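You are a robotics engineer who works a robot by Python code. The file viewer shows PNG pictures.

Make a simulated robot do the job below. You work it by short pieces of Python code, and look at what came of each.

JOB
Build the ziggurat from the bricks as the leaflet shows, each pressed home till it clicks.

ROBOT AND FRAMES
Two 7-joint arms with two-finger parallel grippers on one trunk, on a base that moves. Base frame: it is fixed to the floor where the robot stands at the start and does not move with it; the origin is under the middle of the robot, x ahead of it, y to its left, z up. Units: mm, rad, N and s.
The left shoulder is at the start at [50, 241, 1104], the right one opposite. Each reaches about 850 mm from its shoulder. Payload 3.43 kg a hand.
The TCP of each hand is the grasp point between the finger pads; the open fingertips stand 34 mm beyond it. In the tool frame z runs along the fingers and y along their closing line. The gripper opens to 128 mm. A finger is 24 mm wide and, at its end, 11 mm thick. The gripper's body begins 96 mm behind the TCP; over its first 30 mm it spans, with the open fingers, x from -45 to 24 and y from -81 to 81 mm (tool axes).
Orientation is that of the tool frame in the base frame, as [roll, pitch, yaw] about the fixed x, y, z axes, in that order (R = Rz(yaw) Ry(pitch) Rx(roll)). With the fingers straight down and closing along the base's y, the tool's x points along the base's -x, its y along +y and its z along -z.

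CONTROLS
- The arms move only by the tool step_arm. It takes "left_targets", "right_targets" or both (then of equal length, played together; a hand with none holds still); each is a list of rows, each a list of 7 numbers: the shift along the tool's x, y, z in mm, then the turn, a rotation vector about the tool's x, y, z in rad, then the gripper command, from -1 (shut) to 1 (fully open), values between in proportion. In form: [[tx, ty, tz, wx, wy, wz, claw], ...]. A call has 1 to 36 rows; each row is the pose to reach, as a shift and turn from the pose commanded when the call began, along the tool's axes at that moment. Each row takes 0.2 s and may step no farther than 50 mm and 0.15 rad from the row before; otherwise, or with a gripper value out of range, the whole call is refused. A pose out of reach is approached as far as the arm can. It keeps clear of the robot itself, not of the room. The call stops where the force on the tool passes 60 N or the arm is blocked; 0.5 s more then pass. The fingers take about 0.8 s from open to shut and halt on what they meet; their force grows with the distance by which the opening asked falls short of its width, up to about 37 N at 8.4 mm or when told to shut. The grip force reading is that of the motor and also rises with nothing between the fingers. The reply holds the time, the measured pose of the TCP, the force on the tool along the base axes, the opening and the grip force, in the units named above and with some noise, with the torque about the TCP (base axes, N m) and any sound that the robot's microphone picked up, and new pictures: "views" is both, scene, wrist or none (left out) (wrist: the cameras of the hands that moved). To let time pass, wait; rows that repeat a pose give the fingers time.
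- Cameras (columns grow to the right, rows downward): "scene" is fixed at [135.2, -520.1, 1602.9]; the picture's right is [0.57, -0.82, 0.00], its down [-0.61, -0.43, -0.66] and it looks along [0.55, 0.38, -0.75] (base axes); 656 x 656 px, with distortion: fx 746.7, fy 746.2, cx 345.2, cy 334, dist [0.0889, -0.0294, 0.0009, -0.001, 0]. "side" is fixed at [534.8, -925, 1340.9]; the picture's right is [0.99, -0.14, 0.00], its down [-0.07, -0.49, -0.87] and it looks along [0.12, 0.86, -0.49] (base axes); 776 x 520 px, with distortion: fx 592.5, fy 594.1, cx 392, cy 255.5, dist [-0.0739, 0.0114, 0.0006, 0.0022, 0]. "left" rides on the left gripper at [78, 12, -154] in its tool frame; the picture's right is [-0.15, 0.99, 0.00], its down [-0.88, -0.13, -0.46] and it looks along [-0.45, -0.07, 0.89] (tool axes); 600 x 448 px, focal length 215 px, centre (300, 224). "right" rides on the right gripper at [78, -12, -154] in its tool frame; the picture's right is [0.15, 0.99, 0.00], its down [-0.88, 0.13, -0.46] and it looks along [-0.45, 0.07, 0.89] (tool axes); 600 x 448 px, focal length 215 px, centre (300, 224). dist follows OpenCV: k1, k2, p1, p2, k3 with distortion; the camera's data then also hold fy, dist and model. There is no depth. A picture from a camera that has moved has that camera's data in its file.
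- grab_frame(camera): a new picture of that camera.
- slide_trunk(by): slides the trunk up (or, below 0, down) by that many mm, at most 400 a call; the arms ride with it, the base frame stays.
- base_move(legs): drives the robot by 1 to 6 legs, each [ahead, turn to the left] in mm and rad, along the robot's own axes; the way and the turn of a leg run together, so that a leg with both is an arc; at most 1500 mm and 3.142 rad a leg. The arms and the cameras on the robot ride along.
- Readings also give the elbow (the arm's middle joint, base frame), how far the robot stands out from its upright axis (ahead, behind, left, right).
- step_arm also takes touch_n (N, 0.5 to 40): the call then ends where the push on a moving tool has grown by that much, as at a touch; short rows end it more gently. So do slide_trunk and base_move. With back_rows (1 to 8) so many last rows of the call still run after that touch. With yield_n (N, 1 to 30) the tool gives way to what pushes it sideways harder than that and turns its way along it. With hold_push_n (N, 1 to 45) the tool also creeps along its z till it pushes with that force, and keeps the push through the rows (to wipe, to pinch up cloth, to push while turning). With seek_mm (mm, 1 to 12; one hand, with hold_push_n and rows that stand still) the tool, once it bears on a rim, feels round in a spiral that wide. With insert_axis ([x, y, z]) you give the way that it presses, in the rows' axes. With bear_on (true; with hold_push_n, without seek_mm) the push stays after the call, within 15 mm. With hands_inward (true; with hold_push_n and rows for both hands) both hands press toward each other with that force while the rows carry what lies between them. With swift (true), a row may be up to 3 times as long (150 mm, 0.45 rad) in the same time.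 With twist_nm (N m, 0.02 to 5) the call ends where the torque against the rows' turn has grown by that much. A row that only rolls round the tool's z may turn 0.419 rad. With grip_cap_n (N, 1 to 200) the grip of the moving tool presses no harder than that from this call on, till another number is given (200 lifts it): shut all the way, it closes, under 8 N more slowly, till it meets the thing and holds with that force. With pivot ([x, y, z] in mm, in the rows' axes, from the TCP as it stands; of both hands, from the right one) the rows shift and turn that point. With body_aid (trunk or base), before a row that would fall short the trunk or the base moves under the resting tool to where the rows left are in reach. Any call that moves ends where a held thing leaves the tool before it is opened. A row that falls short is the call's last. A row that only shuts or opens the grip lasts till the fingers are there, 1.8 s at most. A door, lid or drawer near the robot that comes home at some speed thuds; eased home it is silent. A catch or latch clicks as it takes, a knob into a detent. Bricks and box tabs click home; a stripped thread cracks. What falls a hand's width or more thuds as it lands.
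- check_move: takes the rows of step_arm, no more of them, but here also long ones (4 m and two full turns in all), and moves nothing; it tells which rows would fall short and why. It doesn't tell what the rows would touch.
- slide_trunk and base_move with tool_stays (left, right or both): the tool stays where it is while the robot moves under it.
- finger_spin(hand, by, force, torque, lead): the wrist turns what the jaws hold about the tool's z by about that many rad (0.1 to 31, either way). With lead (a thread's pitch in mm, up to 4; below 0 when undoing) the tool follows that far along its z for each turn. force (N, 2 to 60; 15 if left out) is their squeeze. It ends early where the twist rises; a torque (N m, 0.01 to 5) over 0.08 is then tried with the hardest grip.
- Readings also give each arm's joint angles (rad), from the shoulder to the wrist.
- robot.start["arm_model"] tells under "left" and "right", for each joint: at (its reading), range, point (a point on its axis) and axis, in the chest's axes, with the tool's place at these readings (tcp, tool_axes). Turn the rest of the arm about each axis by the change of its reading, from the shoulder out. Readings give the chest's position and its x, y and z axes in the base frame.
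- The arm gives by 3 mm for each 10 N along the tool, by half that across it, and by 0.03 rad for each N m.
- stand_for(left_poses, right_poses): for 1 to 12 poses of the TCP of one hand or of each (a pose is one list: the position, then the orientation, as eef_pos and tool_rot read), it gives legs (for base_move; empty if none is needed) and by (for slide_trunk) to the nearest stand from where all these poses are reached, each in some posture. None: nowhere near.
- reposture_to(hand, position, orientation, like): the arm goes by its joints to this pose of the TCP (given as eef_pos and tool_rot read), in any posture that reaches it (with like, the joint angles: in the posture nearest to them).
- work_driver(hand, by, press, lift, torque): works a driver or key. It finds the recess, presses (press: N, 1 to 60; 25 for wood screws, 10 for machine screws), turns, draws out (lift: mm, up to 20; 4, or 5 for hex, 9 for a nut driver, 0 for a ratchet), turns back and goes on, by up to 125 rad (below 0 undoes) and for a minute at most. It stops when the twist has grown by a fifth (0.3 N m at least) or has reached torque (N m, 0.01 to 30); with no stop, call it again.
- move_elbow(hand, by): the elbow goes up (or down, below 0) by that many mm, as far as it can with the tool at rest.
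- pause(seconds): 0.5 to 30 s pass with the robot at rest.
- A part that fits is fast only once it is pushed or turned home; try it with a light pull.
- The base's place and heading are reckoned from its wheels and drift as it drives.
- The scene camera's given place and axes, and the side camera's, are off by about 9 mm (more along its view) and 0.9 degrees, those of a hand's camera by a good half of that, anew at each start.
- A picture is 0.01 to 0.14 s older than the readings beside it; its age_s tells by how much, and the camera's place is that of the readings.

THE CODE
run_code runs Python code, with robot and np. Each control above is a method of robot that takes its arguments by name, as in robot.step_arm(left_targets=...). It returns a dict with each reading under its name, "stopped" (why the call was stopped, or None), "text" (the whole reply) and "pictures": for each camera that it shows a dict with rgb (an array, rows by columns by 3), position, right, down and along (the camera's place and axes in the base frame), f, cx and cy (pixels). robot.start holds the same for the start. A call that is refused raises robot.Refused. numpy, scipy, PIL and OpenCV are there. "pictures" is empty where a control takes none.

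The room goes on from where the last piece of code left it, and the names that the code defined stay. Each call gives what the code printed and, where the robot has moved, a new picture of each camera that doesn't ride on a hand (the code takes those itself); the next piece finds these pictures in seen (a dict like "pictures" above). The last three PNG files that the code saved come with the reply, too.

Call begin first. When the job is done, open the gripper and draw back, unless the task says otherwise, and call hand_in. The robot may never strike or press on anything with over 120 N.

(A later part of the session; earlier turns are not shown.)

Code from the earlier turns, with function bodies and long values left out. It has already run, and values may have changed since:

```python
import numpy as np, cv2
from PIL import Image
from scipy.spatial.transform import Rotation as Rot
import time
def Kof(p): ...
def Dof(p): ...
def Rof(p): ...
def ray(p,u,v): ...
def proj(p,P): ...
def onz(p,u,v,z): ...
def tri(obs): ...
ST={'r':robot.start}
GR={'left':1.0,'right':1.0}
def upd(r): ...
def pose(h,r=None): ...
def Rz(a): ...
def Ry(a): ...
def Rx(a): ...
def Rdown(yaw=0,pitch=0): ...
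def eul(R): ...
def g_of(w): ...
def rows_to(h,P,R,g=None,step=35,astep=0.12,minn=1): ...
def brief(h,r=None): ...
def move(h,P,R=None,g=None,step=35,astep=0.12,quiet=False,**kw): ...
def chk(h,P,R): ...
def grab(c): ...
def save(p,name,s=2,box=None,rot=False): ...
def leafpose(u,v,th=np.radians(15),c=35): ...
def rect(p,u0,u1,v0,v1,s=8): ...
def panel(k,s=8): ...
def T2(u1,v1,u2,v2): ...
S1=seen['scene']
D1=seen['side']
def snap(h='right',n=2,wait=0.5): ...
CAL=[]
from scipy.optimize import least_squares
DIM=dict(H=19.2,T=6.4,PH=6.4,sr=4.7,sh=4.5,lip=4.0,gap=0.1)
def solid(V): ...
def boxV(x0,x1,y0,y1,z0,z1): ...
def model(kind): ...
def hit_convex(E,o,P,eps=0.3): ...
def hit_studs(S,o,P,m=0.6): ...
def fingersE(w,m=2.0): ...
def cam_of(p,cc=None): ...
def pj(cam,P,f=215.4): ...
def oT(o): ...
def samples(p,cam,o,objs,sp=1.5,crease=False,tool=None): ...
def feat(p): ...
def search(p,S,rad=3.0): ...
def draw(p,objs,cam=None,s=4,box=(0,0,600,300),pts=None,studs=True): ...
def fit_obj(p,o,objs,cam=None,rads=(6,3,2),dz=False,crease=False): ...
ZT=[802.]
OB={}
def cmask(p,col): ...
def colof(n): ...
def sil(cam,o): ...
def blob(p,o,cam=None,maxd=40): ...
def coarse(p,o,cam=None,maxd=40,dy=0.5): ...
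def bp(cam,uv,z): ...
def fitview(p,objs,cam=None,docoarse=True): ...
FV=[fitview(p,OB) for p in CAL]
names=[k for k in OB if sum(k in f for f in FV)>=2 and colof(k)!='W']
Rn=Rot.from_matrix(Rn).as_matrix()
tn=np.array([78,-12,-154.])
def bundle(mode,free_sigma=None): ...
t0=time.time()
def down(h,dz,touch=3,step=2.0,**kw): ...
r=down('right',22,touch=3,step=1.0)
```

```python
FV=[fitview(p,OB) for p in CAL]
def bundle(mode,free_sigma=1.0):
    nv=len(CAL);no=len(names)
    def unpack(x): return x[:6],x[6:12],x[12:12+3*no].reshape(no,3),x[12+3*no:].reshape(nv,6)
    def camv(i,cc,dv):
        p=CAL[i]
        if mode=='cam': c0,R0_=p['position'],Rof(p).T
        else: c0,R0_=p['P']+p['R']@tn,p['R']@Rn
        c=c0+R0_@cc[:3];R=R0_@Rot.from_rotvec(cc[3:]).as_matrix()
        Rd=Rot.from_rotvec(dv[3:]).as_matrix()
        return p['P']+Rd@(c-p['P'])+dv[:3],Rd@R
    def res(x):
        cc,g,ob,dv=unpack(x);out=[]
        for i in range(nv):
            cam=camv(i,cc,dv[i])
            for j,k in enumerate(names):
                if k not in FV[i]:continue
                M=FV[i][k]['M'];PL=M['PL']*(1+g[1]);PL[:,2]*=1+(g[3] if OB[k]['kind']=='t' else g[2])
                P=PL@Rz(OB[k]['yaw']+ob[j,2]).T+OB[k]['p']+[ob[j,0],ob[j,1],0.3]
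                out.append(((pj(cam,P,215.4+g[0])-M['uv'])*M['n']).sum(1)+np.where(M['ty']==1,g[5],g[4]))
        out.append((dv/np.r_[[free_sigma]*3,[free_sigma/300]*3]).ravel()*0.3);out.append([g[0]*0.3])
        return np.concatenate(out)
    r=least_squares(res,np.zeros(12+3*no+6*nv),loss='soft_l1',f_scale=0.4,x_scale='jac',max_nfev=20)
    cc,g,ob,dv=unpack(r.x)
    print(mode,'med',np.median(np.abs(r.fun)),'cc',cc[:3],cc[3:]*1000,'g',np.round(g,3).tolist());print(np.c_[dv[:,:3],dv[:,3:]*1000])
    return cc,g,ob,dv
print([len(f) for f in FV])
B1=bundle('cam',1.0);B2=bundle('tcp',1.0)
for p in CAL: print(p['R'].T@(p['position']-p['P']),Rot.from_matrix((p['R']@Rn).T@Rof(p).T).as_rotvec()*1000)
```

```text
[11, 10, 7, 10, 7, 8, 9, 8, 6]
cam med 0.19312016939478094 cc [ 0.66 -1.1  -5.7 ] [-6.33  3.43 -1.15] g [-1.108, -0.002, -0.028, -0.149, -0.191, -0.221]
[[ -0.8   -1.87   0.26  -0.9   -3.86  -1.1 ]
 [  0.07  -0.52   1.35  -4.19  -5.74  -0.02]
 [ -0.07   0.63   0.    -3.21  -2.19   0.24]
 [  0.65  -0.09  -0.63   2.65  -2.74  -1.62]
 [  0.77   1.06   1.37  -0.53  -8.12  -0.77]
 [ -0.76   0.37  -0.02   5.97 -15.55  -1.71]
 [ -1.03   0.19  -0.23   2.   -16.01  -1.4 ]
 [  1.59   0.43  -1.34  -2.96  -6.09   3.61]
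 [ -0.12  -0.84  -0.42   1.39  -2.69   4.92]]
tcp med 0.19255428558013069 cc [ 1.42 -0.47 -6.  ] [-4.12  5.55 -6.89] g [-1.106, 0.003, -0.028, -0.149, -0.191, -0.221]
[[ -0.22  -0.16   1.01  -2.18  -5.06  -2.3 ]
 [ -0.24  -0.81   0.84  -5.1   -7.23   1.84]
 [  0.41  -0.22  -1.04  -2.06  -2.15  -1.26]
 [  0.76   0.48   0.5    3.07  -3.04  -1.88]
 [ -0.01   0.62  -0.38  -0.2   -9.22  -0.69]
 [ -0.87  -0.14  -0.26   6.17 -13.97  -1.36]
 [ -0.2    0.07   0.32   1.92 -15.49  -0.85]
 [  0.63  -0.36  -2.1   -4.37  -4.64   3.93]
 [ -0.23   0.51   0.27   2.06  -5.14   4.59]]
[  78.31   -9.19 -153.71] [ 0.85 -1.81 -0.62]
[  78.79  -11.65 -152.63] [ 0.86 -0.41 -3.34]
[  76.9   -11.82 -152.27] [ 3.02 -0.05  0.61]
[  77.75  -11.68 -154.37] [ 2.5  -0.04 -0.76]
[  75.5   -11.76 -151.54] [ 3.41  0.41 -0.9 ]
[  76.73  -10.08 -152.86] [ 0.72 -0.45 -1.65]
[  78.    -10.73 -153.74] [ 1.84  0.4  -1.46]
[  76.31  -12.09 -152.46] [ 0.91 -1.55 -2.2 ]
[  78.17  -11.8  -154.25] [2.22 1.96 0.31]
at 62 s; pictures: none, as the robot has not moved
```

```python
def bundle2():
    nv=len(CAL);no=len(names)
    def unpack(x): return x[:6],x[6:14],x[14:14+3*no].reshape(no,3),x[14+3*no:].reshape(nv,6)
    def res(x):
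        cc,g,ob,dv=unpack(x);out=[]
        for i in range(nv):
            p=CAL[i];Rt=Rot.from_rotvec(dv[i,3:]+[g[6],g[7],0]).as_matrix()@p['R']
            cam=(p['P']+dv[i,:3]+Rt@(tn+cc[:3]),Rt@Rn@Rot.from_rotvec(cc[3:]).as_matrix())
            for j,k in enumerate(names):
                if k not in FV[i]:continue
                M=FV[i][k]['M'];PL=M['PL']*(1+g[1]);PL[:,2]*=1+(g[3] if OB[k]['kind']=='t' else g[2])
                P=PL@Rz(OB[k]['yaw']+ob[j,2]).T+OB[k]['p']+[ob[j,0],ob[j,1],0.3]
                out.append(((pj(cam,P,215.4+g[0])-M['uv'])*M['n']).sum(1)+np.where(M['ty']==1,g[5],g[4]))
        out.append((dv/np.r_[[1.]*3,[1/400]*3]).ravel()*0.3);out.append([g[0]*30,g[1]*300])
        return np.concatenate(out)
    r=least_squares(res,np.zeros(14+3*no+6*nv),loss='soft_l1',f_scale=0.4,x_scale='jac',max_nfev=20)
    cc,g,ob,dv=unpack(r.x)
    print('med',np.median(np.abs(r.fun)),'cc',cc[:3],cc[3:]*1000,'g',np.round(g,4).tolist());print(np.c_[dv[:,:3],dv[:,3:]*1000])
    return cc,g,ob,dv
B3=bundle2()
cc,g,ob,dv=B3
HE={'t':tn+cc[:3],'R':Rn@Rot.from_rotvec(cc[3:]).as_matrix()}
TILT=[np.array([g[6],g[7],0])]
for j,k in enumerate(names):
    OB[k]['p'][:2]+=ob[j,:2];OB[k]['yaw']+=ob[j,2]
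for o in OB.values(): o['p'][2]=799.3
ZT[0]=799.3
def toolT(p): return p['P'],Rot.from_rotvec(TILT[0]).as_matrix()@p['R']
def cam_of(p,cc=None):
    P,R=toolT(p);return P+R@HE['t'],R@HE['R']
FV=[fitview(p,OB) for p in CAL]
for k in OB:
    print(k,[ (i,*np.round(f[k]['p'][:2],1).tolist(),round(float(f[k]['yaw']),3),round(float(f[k]['bias']),1)) for i,f in enumerate(FV) if k in f])
p=CAL[-1];cam=cam_of(p);P,R=toolT(p)
pts=np.array([(x,y,34) for x in(-12,12) for y in(-p['w']/2-11,-p['w']/2,p['w']/2,p['w']/2+11)]+[(12,y,z) for y in(-p['w']/2,p['w']/2) for z in(10,-20,-50)])@R.T+P
Image.fromarray(draw(p,FV[-1].values(),s=6,box=(170,100,470,300),pts=pj(cam,pts))).save('a.png')
```

```text
med 0.19147614721629458 cc [ 1.23  1.11 -0.73] [-0.82 -0.27 -2.42] g [-0.0045, -0.0148, -0.0249, -0.1385, -0.2514, -0.2752, -0.0007, -0.0097]
[[-1.66  0.77  0.7   1.18 -0.71 -2.47]
 [-2.53 -0.96  1.21 -0.53 -2.17  1.78]
 [-0.51  1.25 -0.69 -0.74  1.1  -1.23]
 [ 0.55  1.32  0.6   1.1   1.58 -1.84]
 [ 0.18  0.89 -0.34 -2.94 -0.14 -0.63]
 [-0.52 -1.36 -0.05  3.53  0.48 -1.64]
 [-0.59 -2.31  0.51  2.75 -1.5  -1.23]
 [ 1.16 -1.15 -1.51 -5.73  0.37  4.18]
 [ 0.35 -0.33  1.71  0.43 -0.02  4.84]]
R4a [(0, 409.6, -19.2, 1.628, -0.5), (5, 409.9, -17.6, 1.626, -0.9)]
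R4b [(0, 538.6, -40.6, -0.667, -0.9), (1, 540.2, -39.0, -0.668, -1.0), (5, 538.0, -38.2, -0.665, -1.2)]
R2a [(0, 569.1, 34.6, -0.238, -0.8), (1, 571.0, 36.1, -0.247, -0.8), (6, 568.5, 37.1, -0.223, -0.7)]
O2 []
Sa []
O4a [(0, 481.1, -148.5, -1.076, -0.6), (1, 482.5, -146.8, -1.086, -0.6), (2, 480.5, -148.3, -1.08, -0.6), (4, 479.5, -147.6, -1.079, -0.3), (5, 480.6, -146.4, -1.079, -0.2), (6, 480.4, -145.1, -1.081, -0.2), (7, 479.1, -145.5, -1.079, -0.2)]
Tba [(0, 410.2, -184.4, 0.536, -0.7), (1, 411.7, -182.3, 0.537, -0.6), (3, 408.8, -184.8, 0.536, -0.9), (4, 408.8, -183.5, 0.538, -0.7), (6, 410.2, -181.3, 0.535, -0.6), (7, 408.0, -181.2, 0.532, -0.6), (8, 409.7, -181.9, 0.538, -0.9)]
Y4 [(0, 430.1, -276.2, 0.092, -0.3), (1, 431.0, -273.6, 0.084, -0.7), (2, 429.0, -276.3, 0.085, -0.5), (3, 429.0, -276.3, 0.115, -0.7), (5, 432.7, -273.7, 0.093, -0.2), (6, 432.3, -272.6, 0.086, -0.3), (7, 428.1, -273.5, 0.083, -0.5), (8, 425.0, -273.2, 0.086, -0.8)]
S3 [(0, 427.6, -344.9, 1.586, -0.2), (1, 427.6, -342.5, 1.597, -1.3), (2, 426.5, -346.7, 1.591, -0.1), (4, 424.3, -345.1, 1.631, -0.6), (6, 426.0, -341.8, 1.632, -0.7)]
Tbb [(0, 507.6, -355.0, 0.13, -0.4), (1, 508.1, -352.6, 0.128, -0.7), (2, 506.9, -355.7, 0.132, -0.5), (3, 505.8, -355.4, 0.126, -0.5), (4, 505.9, -355.1, 0.126, -0.5), (5, 506.7, -353.5, 0.122, -0.6), (6, 506.5, -352.2, 0.13, -0.8)]
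R4c [(0, 557.2, -290.1, 0.85, -0.8), (1, 557.6, -288.3, 0.843, -0.8), (2, 557.1, -290.5, 0.851, -0.7), (3, 555.4, -290.6, 0.85, -0.7), (4, 556.0, -290.2, 0.853, -0.7), (5, 556.8, -288.5, 0.848, -0.5), (6, 556.6, -287.5, 0.851, -0.9)]
R2b [(1, 577.4, -193.6, -0.207, -0.7), (2, 576.5, -195.3, -0.209, -0.7), (3, 574.8, -195.5, -0.196, -0.8), (5, 575.8, -193.2, -0.215, -0.5), (6, 576.0, -192.2, -0.214, -0.6), (7, 575.4, -193.4, -0.212, -0.5), (8, 574.3, -193.9, -0.214, -1.0)]
B2 [(1, 633.2, -185.2, -0.071, -0.7), (2, 632.8, -186.4, -0.064, -0.6), (3, 630.6, -187.0, -0.064, -0.8), (6, 631.6, -183.8, -0.066, -0.8), (7, 631.6, -184.8, -0.076, -0.7), (8, 629.8, -185.3, -0.075, -1.1)]
Sb [(0, 666.1, -256.5, 2.405, 0.5), (3, 662.2, -255.6, 2.335, -0.8), (7, 665.7, -256.9, 2.405, 0.1), (8, 664.8, -257.0, 2.399, -0.3)]
R2c [(0, 620.7, -379.3, 0.185, -0.7), (4, 619.6, -380.1, 0.175, -0.8), (5, 620.5, -378.2, 0.174, -0.9)]
O4b [(3, 738.1, -242.3, 0.976, -0.5), (7, 740.3, -241.2, 0.975, -0.3), (8, 736.8, -241.0, 0.977, -0.6)]
R2d [(3, 714.6, -356.7, 0.417, -0.7), (4, 714.9, -356.1, 0.415, -0.8)]
R4d [(3, 796.7, -341.0, 1.526, -0.5), (7, 799.6, -342.1, 1.527, 0.0)]
Sc []
Tw []
at 62 s; pictures: a.png
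```

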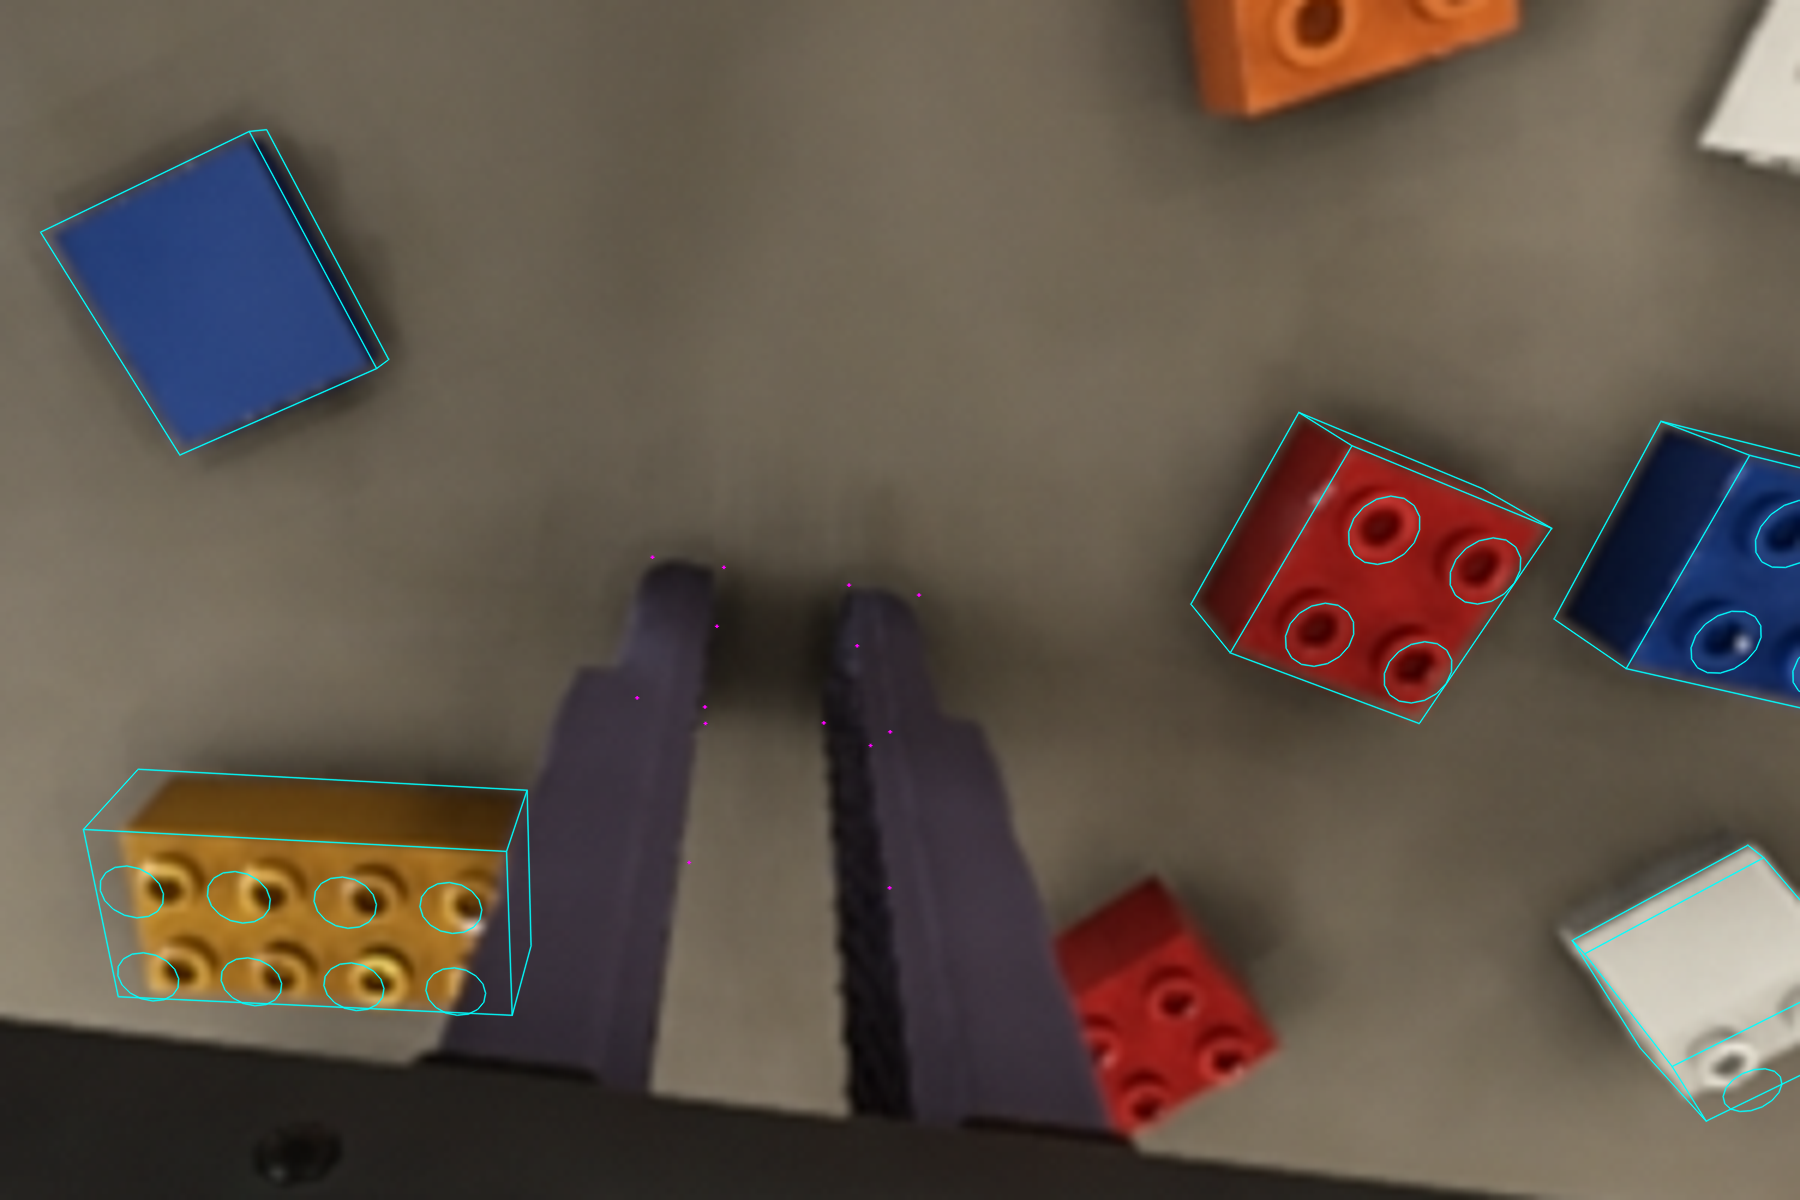

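```python
def rob(r,s=0.35): return np.sign(r)*s*np.sqrt(np.log1p((r/s)**2))
DIM['T']=5.6
X0=dict(cc=np.zeros(6),tilt=np.array([0,-0.01]),dv=np.zeros((len(CAL),6)),g=np.zeros(4))
X0['cc'][:3]=Rn@np.array([1.4,-0.5,-6.0]);X0['cc'][3:]=[-0.002,0,-0.003]
def camX(p,cc,tilt,dv):
    Rt=Rot.from_rotvec(dv[3:]+[tilt[0],tilt[1],0]).as_matrix()@p['R']
    return (p['P']+dv[:3]+Rt@(tn+cc[:3]),Rt@Rn@Rot.from_rotvec(cc[3:]).as_matrix()),(p['P']+dv[:3],Rt)
from scipy.sparse import lil_matrix
def bundle3(rad):
    nv=len(CAL);no=len(names);OBS=[]
    for i,p in enumerate(CAL):
        cam,tool=camX(p,X0['cc'],X0['tilt'],X0['dv'][i])
        for j,k in enumerate(names):
            S=samples(p,cam,OB[k],OB.values(),tool=tool,sp=2)
            if S is None: continue
            M=search(p,S,rad)
            if len(M['uv'])>8: OBS.append((i,j,M))
    def unpack(x): return x[:6],x[6:8],x[8:12],x[12:12+3*no].reshape(no,3),x[12+3*no:].reshape(nv,6)
    def res(x):
        cc,tilt,g,ob,dv=unpack(x);out=[];cams=[camX(p,cc,tilt,dv[i])[0] for i,p in enumerate(CAL)]
        for i,j,M in OBS:
            o=OB[names[j]];PL=M['PL'].copy();PL[:,2]*=1+(g[1] if o['kind']=='t' else g[0])
            a=o['yaw']+ob[j,2];c,s=np.cos(a),np.sin(a)
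            P=PL@np.array([[c,s,0],[-s,c,0],[0,0,1]])+o['p']+[ob[j,0],ob[j,1],0]
            out.append(rob(((pj(cams[i],P)-M['uv'])*M['n']).sum(1)+np.where(M['ty']==1,g[3],g[2])))
        out.append((dv/np.r_[[1.]*3,[1/400]*3]).ravel()*0.3)
        return np.concatenate(out)
    x=np.r_[X0['cc'],X0['tilt'],X0['g'],np.zeros(3*no),X0['dv'].ravel()]
    for it in range(8):
        r=res(x);J=np.stack([(res(x+1e-5*e)-r)/1e-5 for e in np.eye(len(x))],1)
        A=J.T@J;x=x-np.linalg.solve(A+1e-6*np.diag(np.diag(A))+1e-6*np.eye(len(x)),J.T@r)*0.8
    cc,tilt,g,ob,dv=unpack(x);X0.update(cc=cc,tilt=tilt,g=g,dv=dv)
    for j,k in enumerate(names): OB[k]['p'][:2]+=ob[j,:2];OB[k]['yaw']+=ob[j,2]
    print(len(r),'med',np.median(np.abs(r)),'cc',cc[:3],cc[3:]*1000,'tilt',tilt*1000,'g',g.round(3).tolist())
t0=time.time()
for rad in(5,3,2,2): bundle3(rad)
print(np.c_[X0['dv'][:,:3],X0['dv'][:,3:]*1000],time.time()-t0)
HE={'t':tn+X0['cc'][:3],'R':Rn@Rot.from_rotvec(X0['cc'][3:]).as_matrix()};TILT[0]=np.r_[X0['tilt'],0]
p=CAL[-1];cam,(P,R)=camX(p,X0['cc'],X0['tilt'],X0['dv'][-1])
pts=np.array([(x,y,34) for x in(-12,12) for y in(-p['w']/2-11,-p['w']/2,p['w']/2,p['w']/2+11)]+[(12,y,z) for y in(-p['w']/2,p['w']/2) for z in(10,-20,-50)])@R.T+P
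Image.fromarray(draw(p,OB.values(),cam=cam,s=5,box=(170,0,560,300),pts=pj(cam,pts))).save('a.png')
```

```text
5786 med 0.20482864405363257 cc [ 3.13  1.02 -6.9 ] [  1.27   6.6  -15.87] tilt [  1.7  -10.12] g [-0.02, -0.067, -0.125, -0.173]
5776 med 0.18327392731901743 cc [ 3.01  0.93 -7.02] [  1.68   7.4  -16.66] tilt [ 1.63 -8.48] g [-0.017, -0.032, -0.109, -0.19]
5732 med 0.176778569650883 cc [ 2.9   0.95 -6.77] [  1.86   7.26 -16.26] tilt [ 1.56 -8.4 ] g [-0.019, -0.01, -0.131, -0.193]
5730 med 0.175868349120392 cc [ 2.89  0.97 -6.75] [  1.9    7.22 -16.22] tilt [ 1.48 -8.37] g [-0.019, -0.006, -0.135, -0.192]
[[-0.17 -0.13  1.46 -0.94 -1.83 -1.48]
 [-0.31 -0.45  0.97 -1.34 -3.69  1.87]
 [ 0.65 -0.44 -1.2  -0.35 -0.51 -0.98]
 [ 0.95  0.57  0.37 -1.33  0.71 -0.92]
 [ 0.38  0.07 -0.78  0.1  -0.78  0.2 ]
 [-0.59  0.02 -0.31  3.07  1.27 -1.02]
 [-0.17  0.16  0.41  4.32  0.78 -0.74]
 [ 0.06 -0.63 -1.35 -0.15  2.9   3.81]
 [-0.73  0.89  0.44 -3.4   1.15  4.17]] 34.653109073638916
at 62 s; pictures: a.png
```

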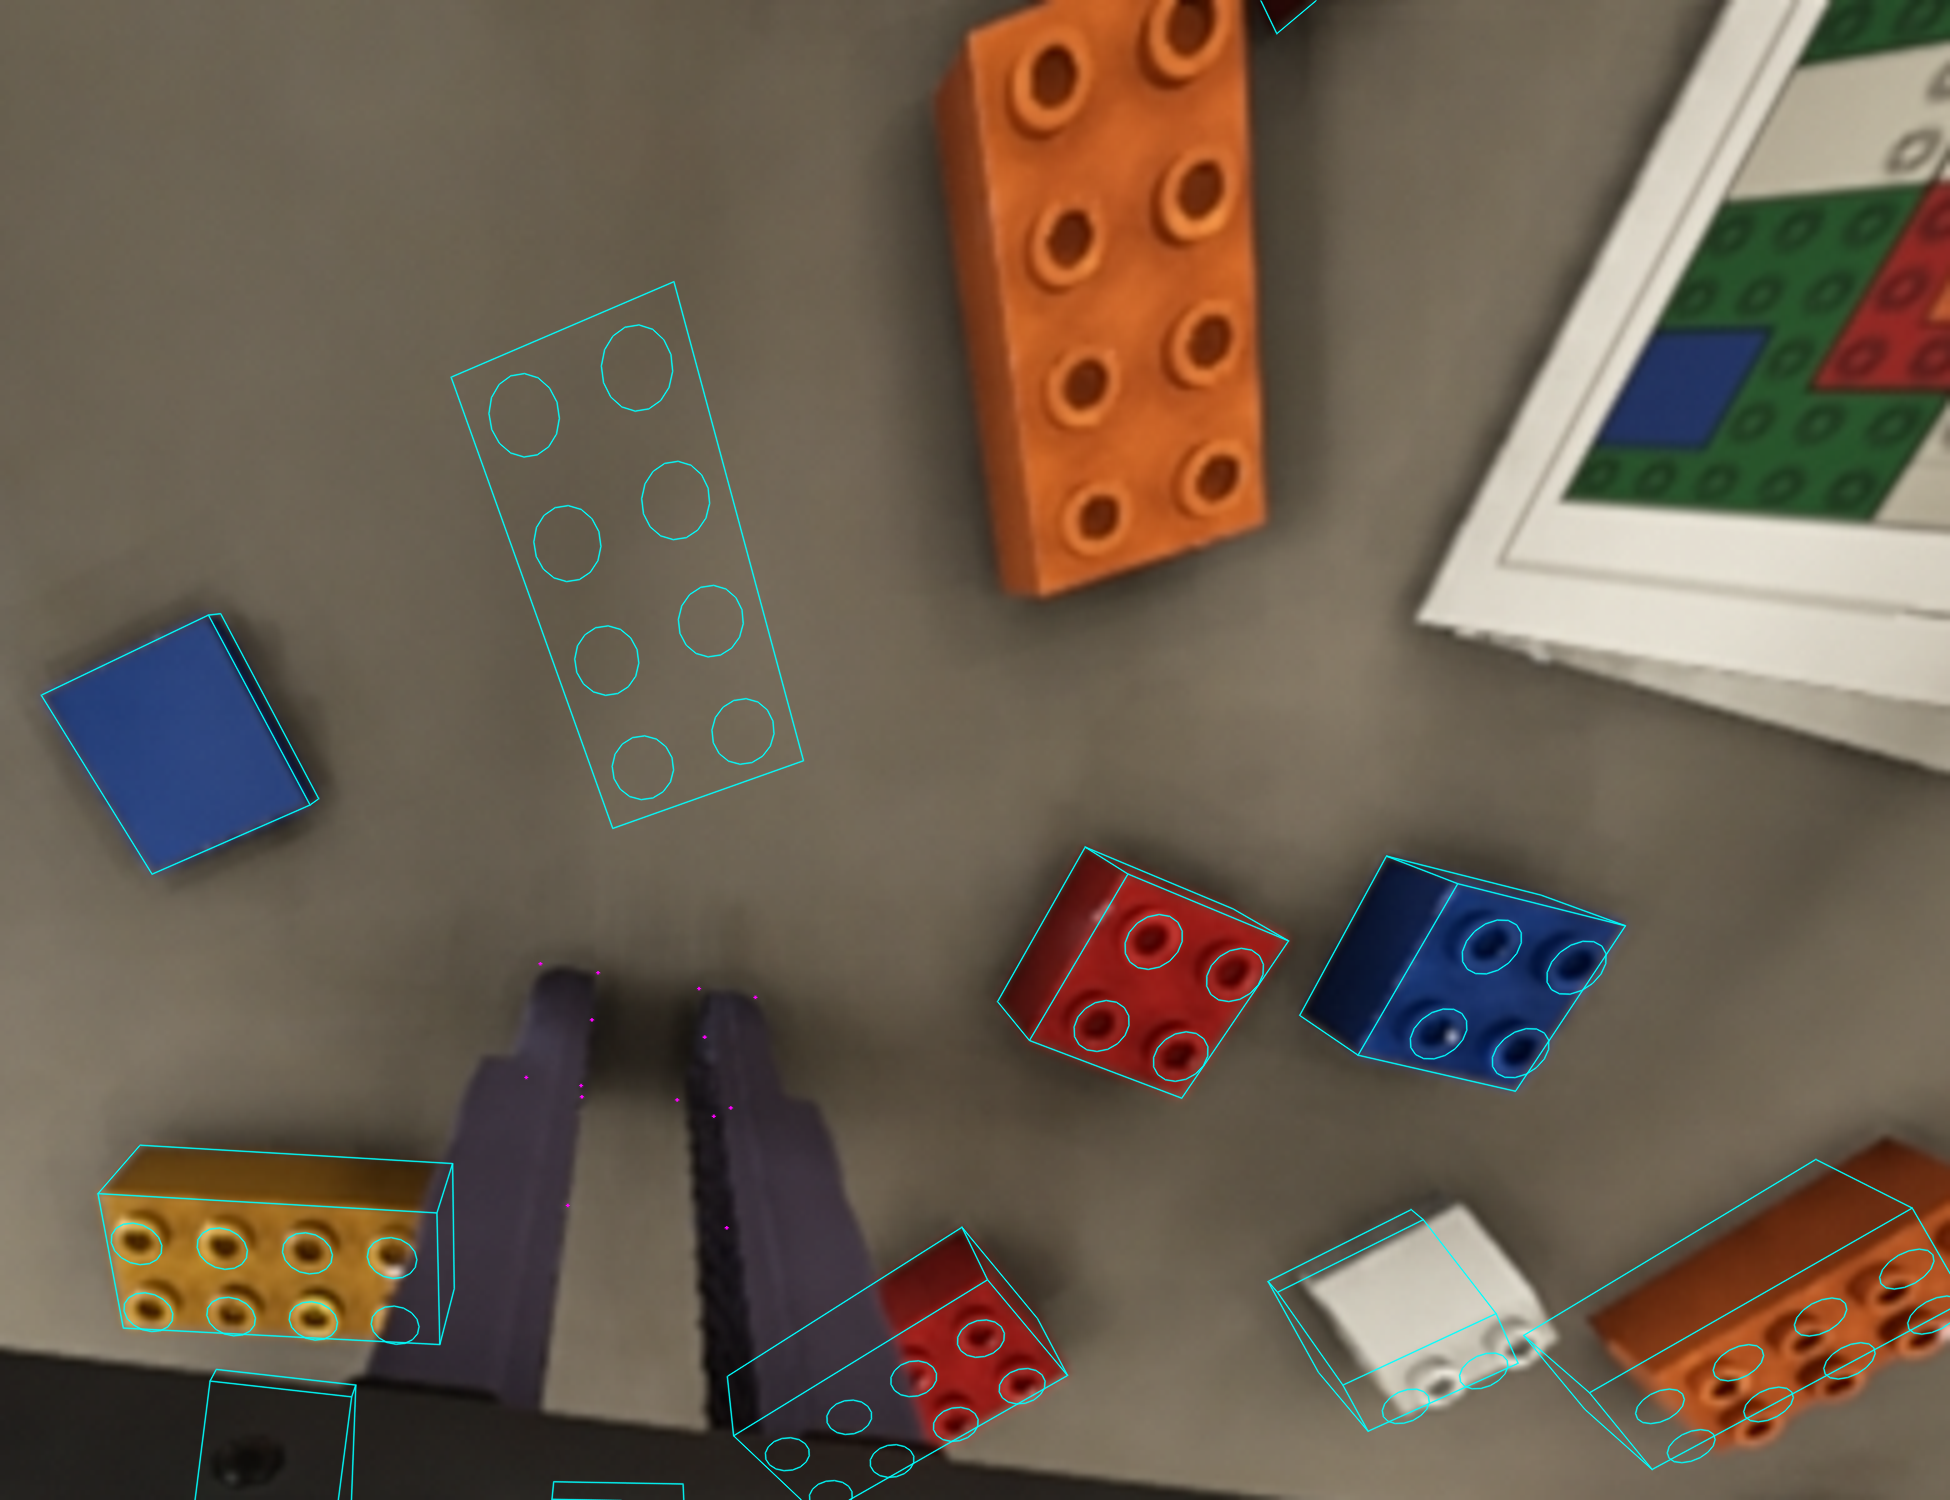

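```python
p=snap()
Image.fromarray(np.vstack([draw(q,OB.values(),s=2,studs=False) for q in(CAL[7],CAL[8],p)])).save('a.png')
a=grab('scene');b=grab('side')
Image.fromarray(np.vstack([S1['rgb'][300:656,50:650],a['rgb'][300:656,50:650]])).resize((1200,1424),Image.LANCZOS).save('b.png')
Image.fromarray(np.vstack([D1['rgb'][200:430,190:690],b['rgb'][200:430,190:690]])).resize((1500,1380),Image.LANCZOS).save('c.png')
```

```text
at 63 s; pictures: scene, side, a.png, b.png, c.png
```

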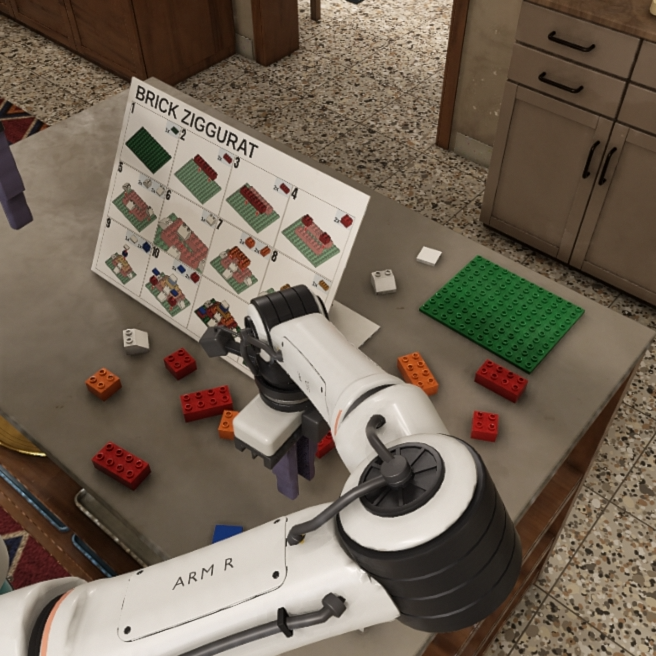

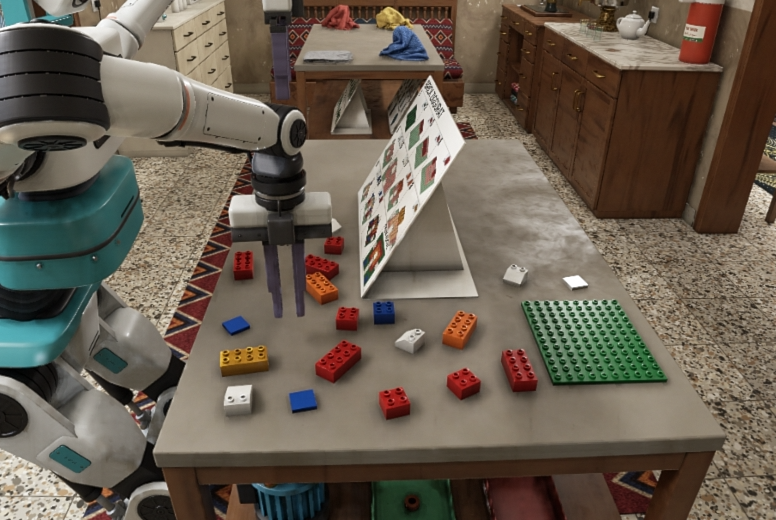

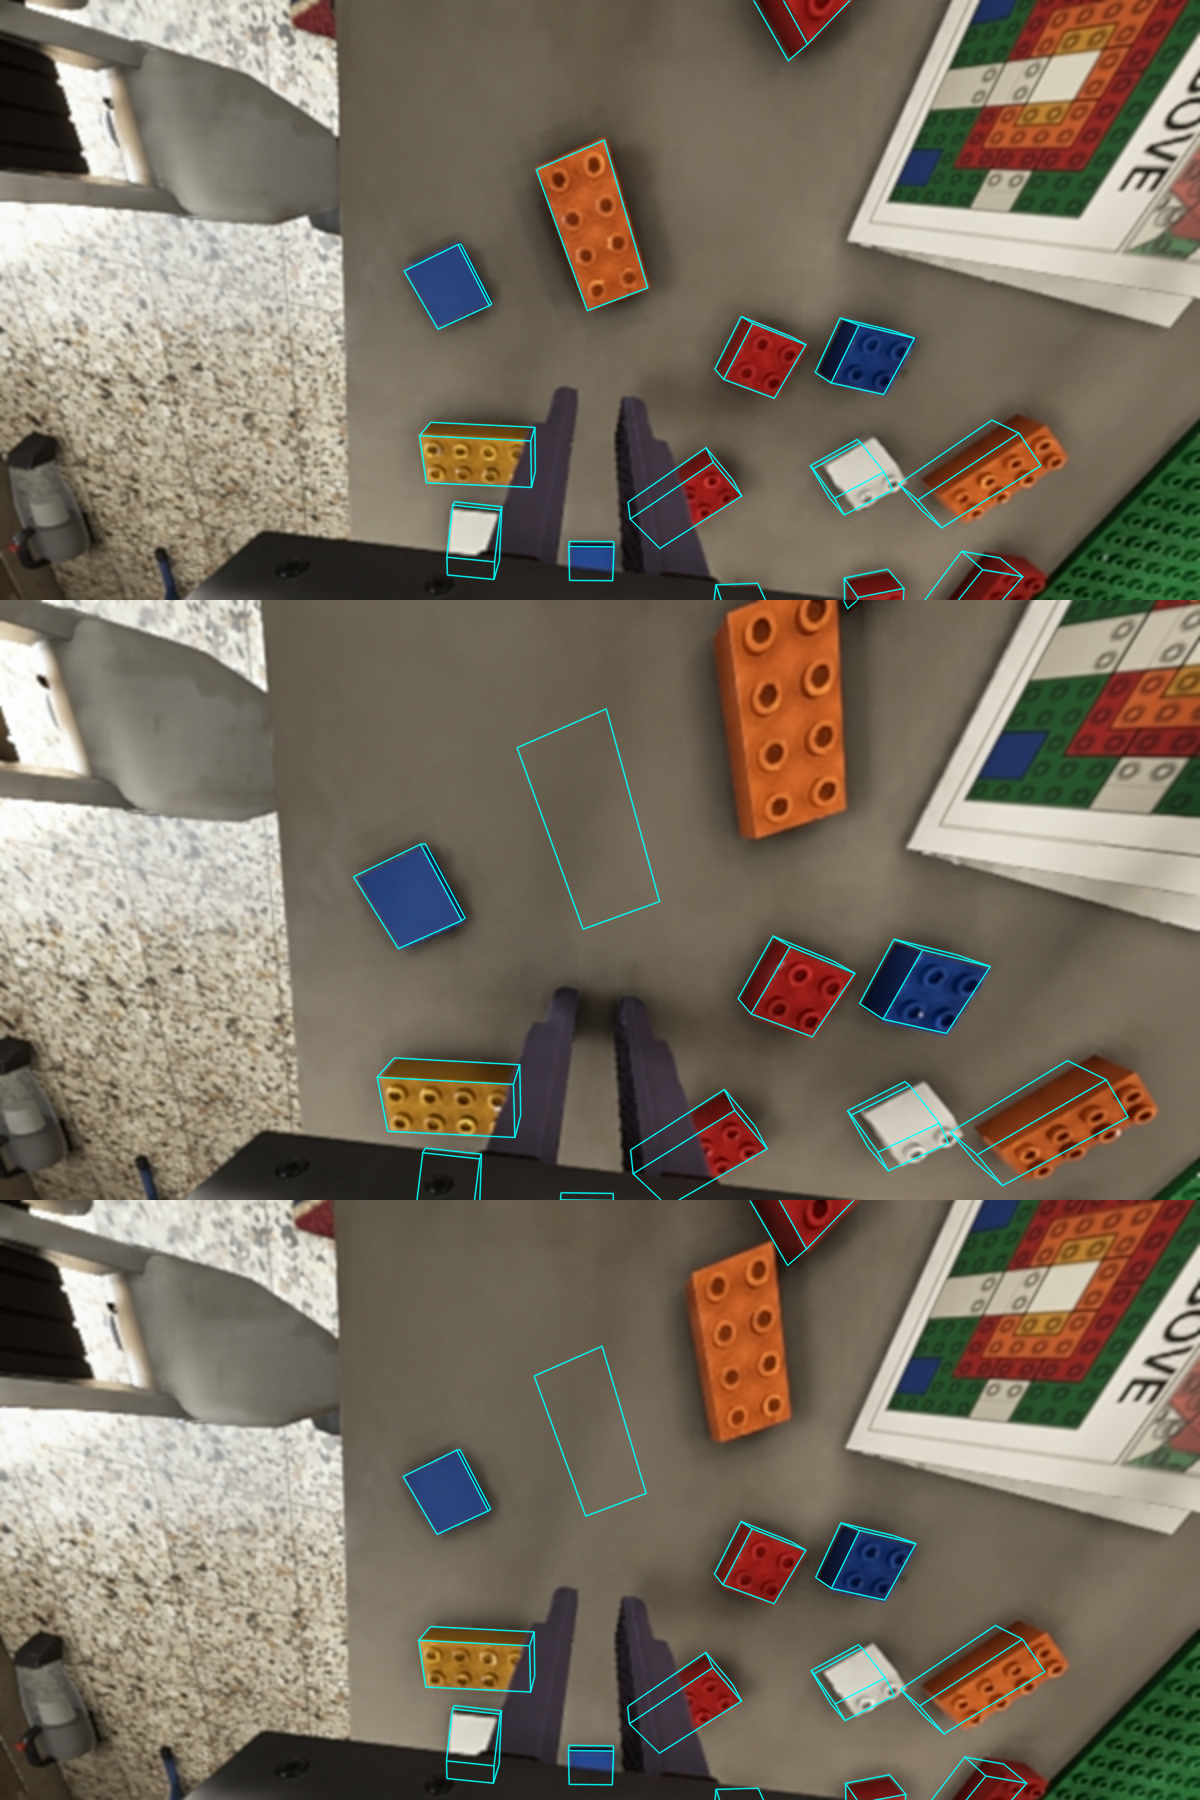

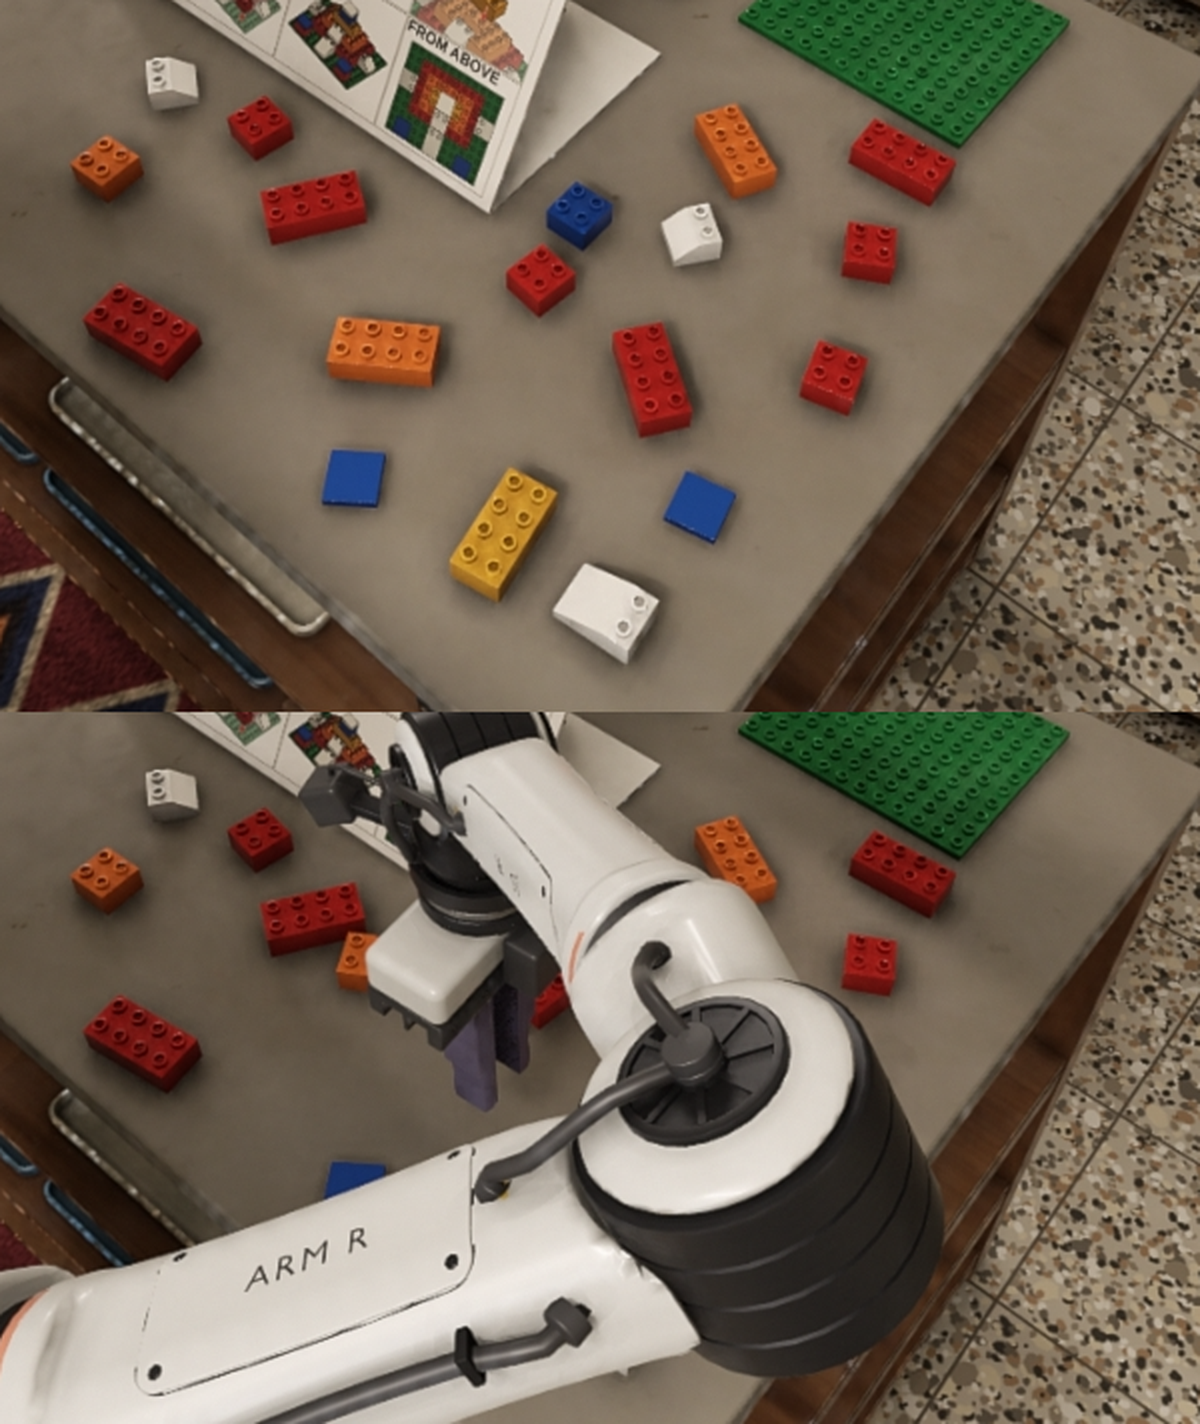

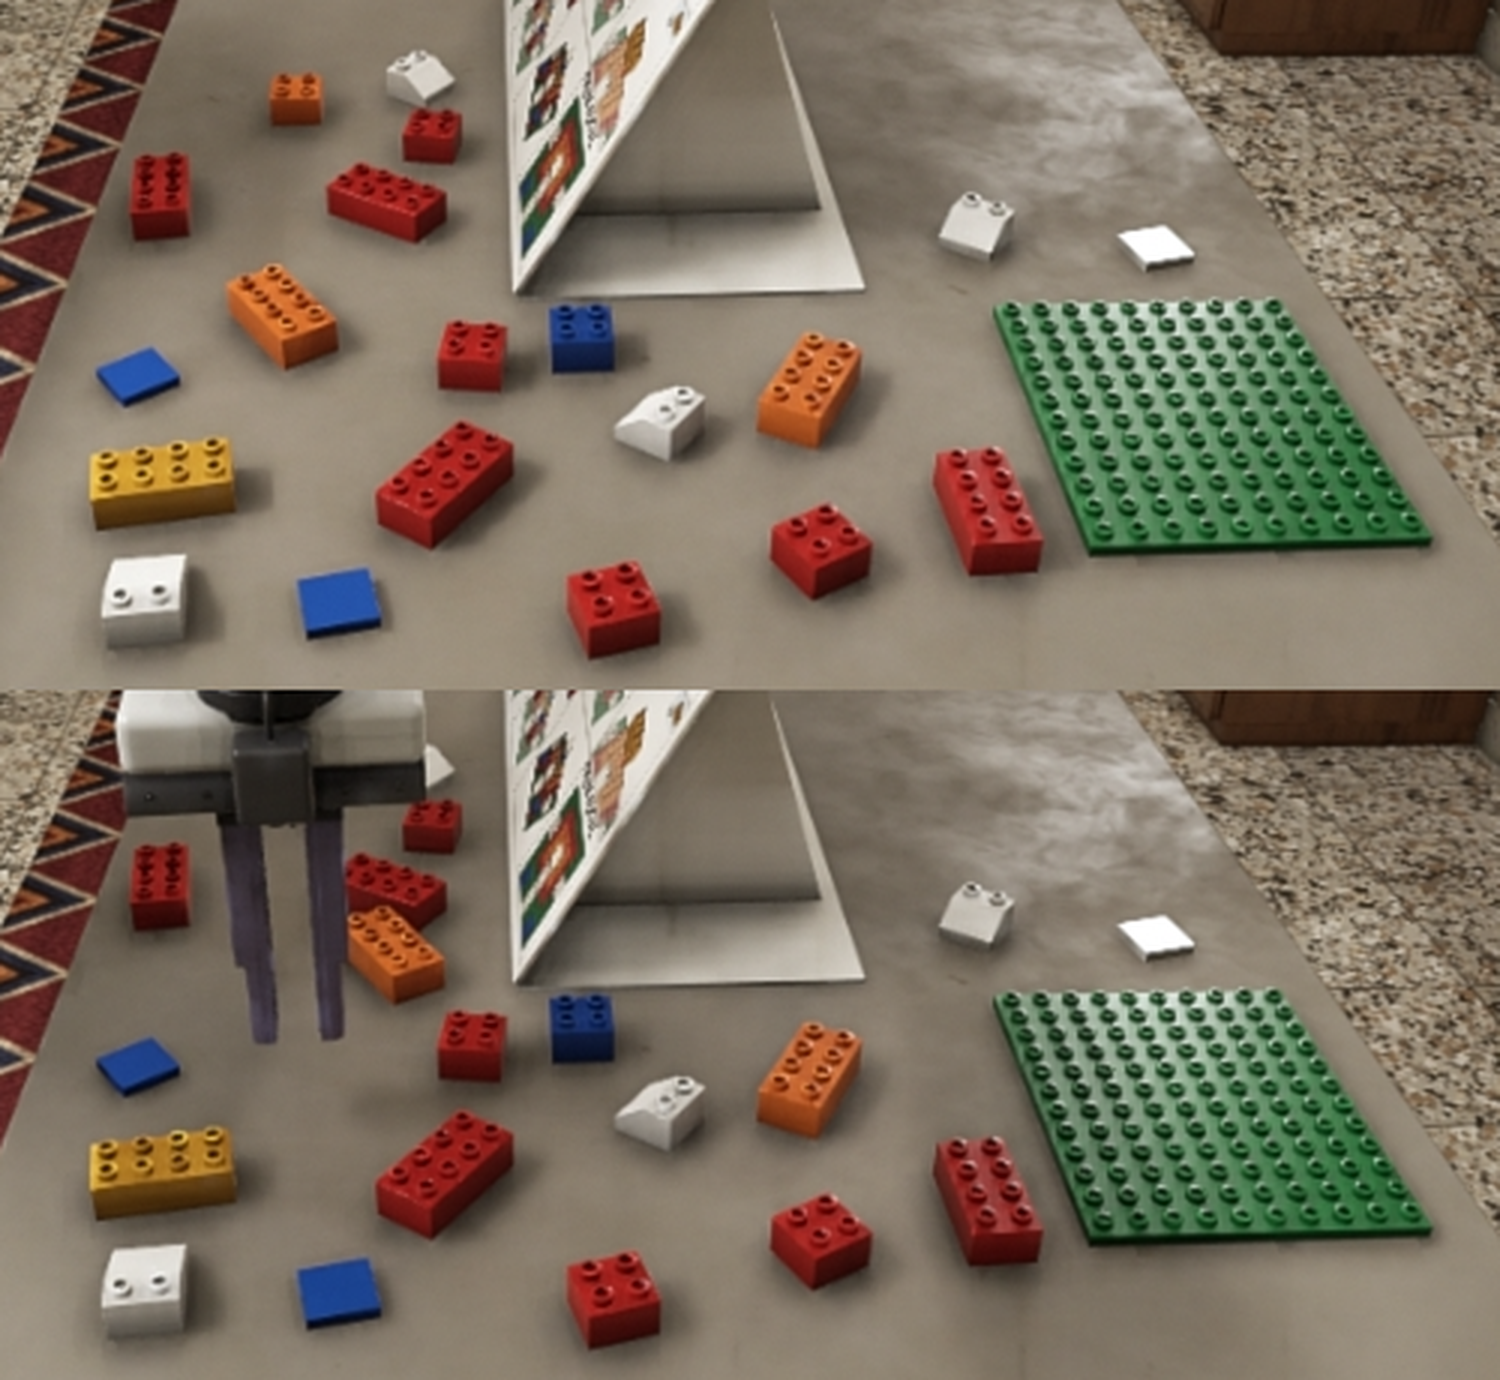

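```python
src3=r'''
def wrap(a): return (a+np.pi)%(2*np.pi)-np.pi
def Rcmd(yaw): return Rot.from_rotvec(-TILT[0]).as_matrix()@Rdown(yaw)
def yawof(R): return float(np.arctan2(-R[0,1],R[1,1]))
def rel(d=(0,0,0),w=(0,0,0),g=None,h='right',step=25,astep=0.12,hold=0,quiet=True,**kw):
    p0,R0=pose(h);R0=Rot.from_rotvec(TILT[0]).as_matrix()@R0
    if g is not None: GR[h]=g
    d=R0.T@np.array(d,float);w=R0.T@np.array(w,float)
    n=max(1,int(np.ceil(max(np.linalg.norm(d)/step,np.linalg.norm(w)/astep))))
    rows=[list(map(float,list(d*i/n)+list(w*i/n)+[GR[h]])) for i in range(1,n+1)];rows+=[rows[-1]]*hold
    r=upd(robot.step_arm(**{h+'_targets':rows},**kw))
    if not quiet or r['stopped']: brief(h)
    sounds(r);return r
def sounds(r):
    for l in r['text'].split('\n'):
        if any(k in l.lower() for k in('sound','click','thud','heard','short','left the','slid','microph')): print('  >>',l)
def goto(P,yaw,g=None,step=35,check=True):
    # yaw is unwrapped so that joint 7 keeps in range
    h='right';p0,R0=pose(h);y0=yawof(R0);j7=ST['r']['right_joint angles'][6]
    dy=wrap(yaw-y0);j=j7-dy
    if abs(j)>2.75: dy+=2*np.pi*np.sign(j) if abs(j-2*np.pi*np.sign(j))<abs(j) else 0
    n=int(np.ceil(max(abs(dy)/2.8,1e-6)))
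    for i in range(1,n+1):
        Pi=p0+(np.array(P,float)-p0)*i/n;Ri=Rcmd(y0+dy*i/n)
        if check:
            t=chk(h,Pi,Ri)
            if 'every row' not in t: print('CHECK',Pi,t);raise RuntimeError('reach')
        r=move(h,Pi,Ri,g=g,step=step,quiet=True);sounds(r)
        if r['stopped']: raise RuntimeError('stopped')
    return r
def j7for(yaw):
    y0=yawof(pose('right')[1]);return wrap(ST['r']['right_joint angles'][6]-wrap(yaw-y0))
def foot(o,m=0):
    md=model(o['kind']);a,b=8*md['nx']+m,8*md['ny']+m;t,R=oT(o)
    return (np.array([[-a,-b],[a,-b],[a,b],[-a,b]])@R[:2,:2].T+t[:2])
def pdist(A,B):
    best=-1e9
    for P_,Q_ in((A,B),(B,A)):
        for i in range(len(P_)):
            e=P_[(i+1)%len(P_)]-P_[i];n=np.array([e[1],-e[0]]);n/=np.linalg.norm(n)
            if n@(P_[i]-P_.mean(0))<0:n=-n
            best=max(best,((Q_-P_[i])@n).min())
    return best
def fclear(xy,yaw,w,skip=()):
    R=Rz(yaw)[:2,:2];c=99
    for s in(-1,1):
        F=np.array([[-12,s*w/2],[12,s*w/2],[12,s*(w/2+12)],[-12,s*(w/2+12)]])@R.T+np.array(xy[:2])
        for k,o in OB.items():
            if k not in skip and not o.get('placed'): c=min(c,pdist(F,foot(o)))
    return c
def relook(p,keys=None,maxd=25,verbose=False):
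    cam=cam_of(p);out={}
    for k in (keys or list(OB)):
        o=OB[k]
        if o.get('placed') or o.get('held'): continue
        q=coarse(p,o,cam,maxd=maxd,dy=0.3)
        if q is None or q['iou']<0.72: continue
        q=fit_obj(p,q,OB.values(),cam,rads=(3,2,1.5))
        if q is None or q['inl']<0.5: continue
        out[k]=q
        if verbose: print(k,q['p'][:2],round(q['yaw'],3),'moved',np.round(np.linalg.norm(q['p']-o['p']),1),'inl',round(q['inl'],2),'bias',round(q['bias'],2))
        o['p']=q['p'];o['yaw']=q['yaw']
    return out
'''
exec(src3)
DIM['H']=19.0
OB['O4a']['p'][:2]=[535,-112]
relook(p,verbose=True,maxd=30)
goto([500,-120,930],-0.6,g=g_of(70))
goto([520,20,910],-0.3)
p=snap();relook(p,verbose=True,maxd=30)
Image.fromarray(draw(p,OB.values(),s=3)).save('a.png')
```

```text
O4a [538.06 -99.5 ] -1.106 moved 12.9 inl 0.97 bias 0.27
Tba [ 406.24 -182.06] 0.543 moved 0.5 inl 0.77 bias -0.18
Y4 [ 428.31 -275.92] 0.099 moved 0.3 inl 0.99 bias -0.1
R2b [ 578.11 -191.81] -0.201 moved 1.5 inl 0.99 bias -0.12
B2 [ 635.3  -182.16] -0.063 moved 1.6 inl 0.95 bias -0.37
Sb [ 670.62 -254.72] 2.413 moved 9.5 inl 0.88 bias 0.28
O4b [ 746.26 -237.52] 0.983 moved 13.4 inl 0.95 bias 0.18
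R4d [ 806.66 -338.31] 1.533 moved 15.9 inl 1.0 bias 0.28
CHECK [520.  20. 910.] right hand would fall short: row 1, 2, 3 (row 1: joint 1, 2 at its end (1 is at the shoulder); short by 46.0 mm and 0.087 rad; another posture of the arm reaches the last pose; with body_aid the robot looks for a place from which the rows are in reach)
Traceback (most recent call last):
  File "code24", line 71, in <module>
    goto([520,20,910],-0.3)
    ~~~~^^^^^^^^^^^^^^^^^^^
RuntimeError: reach
at 65 s; pictures: scene, side
```

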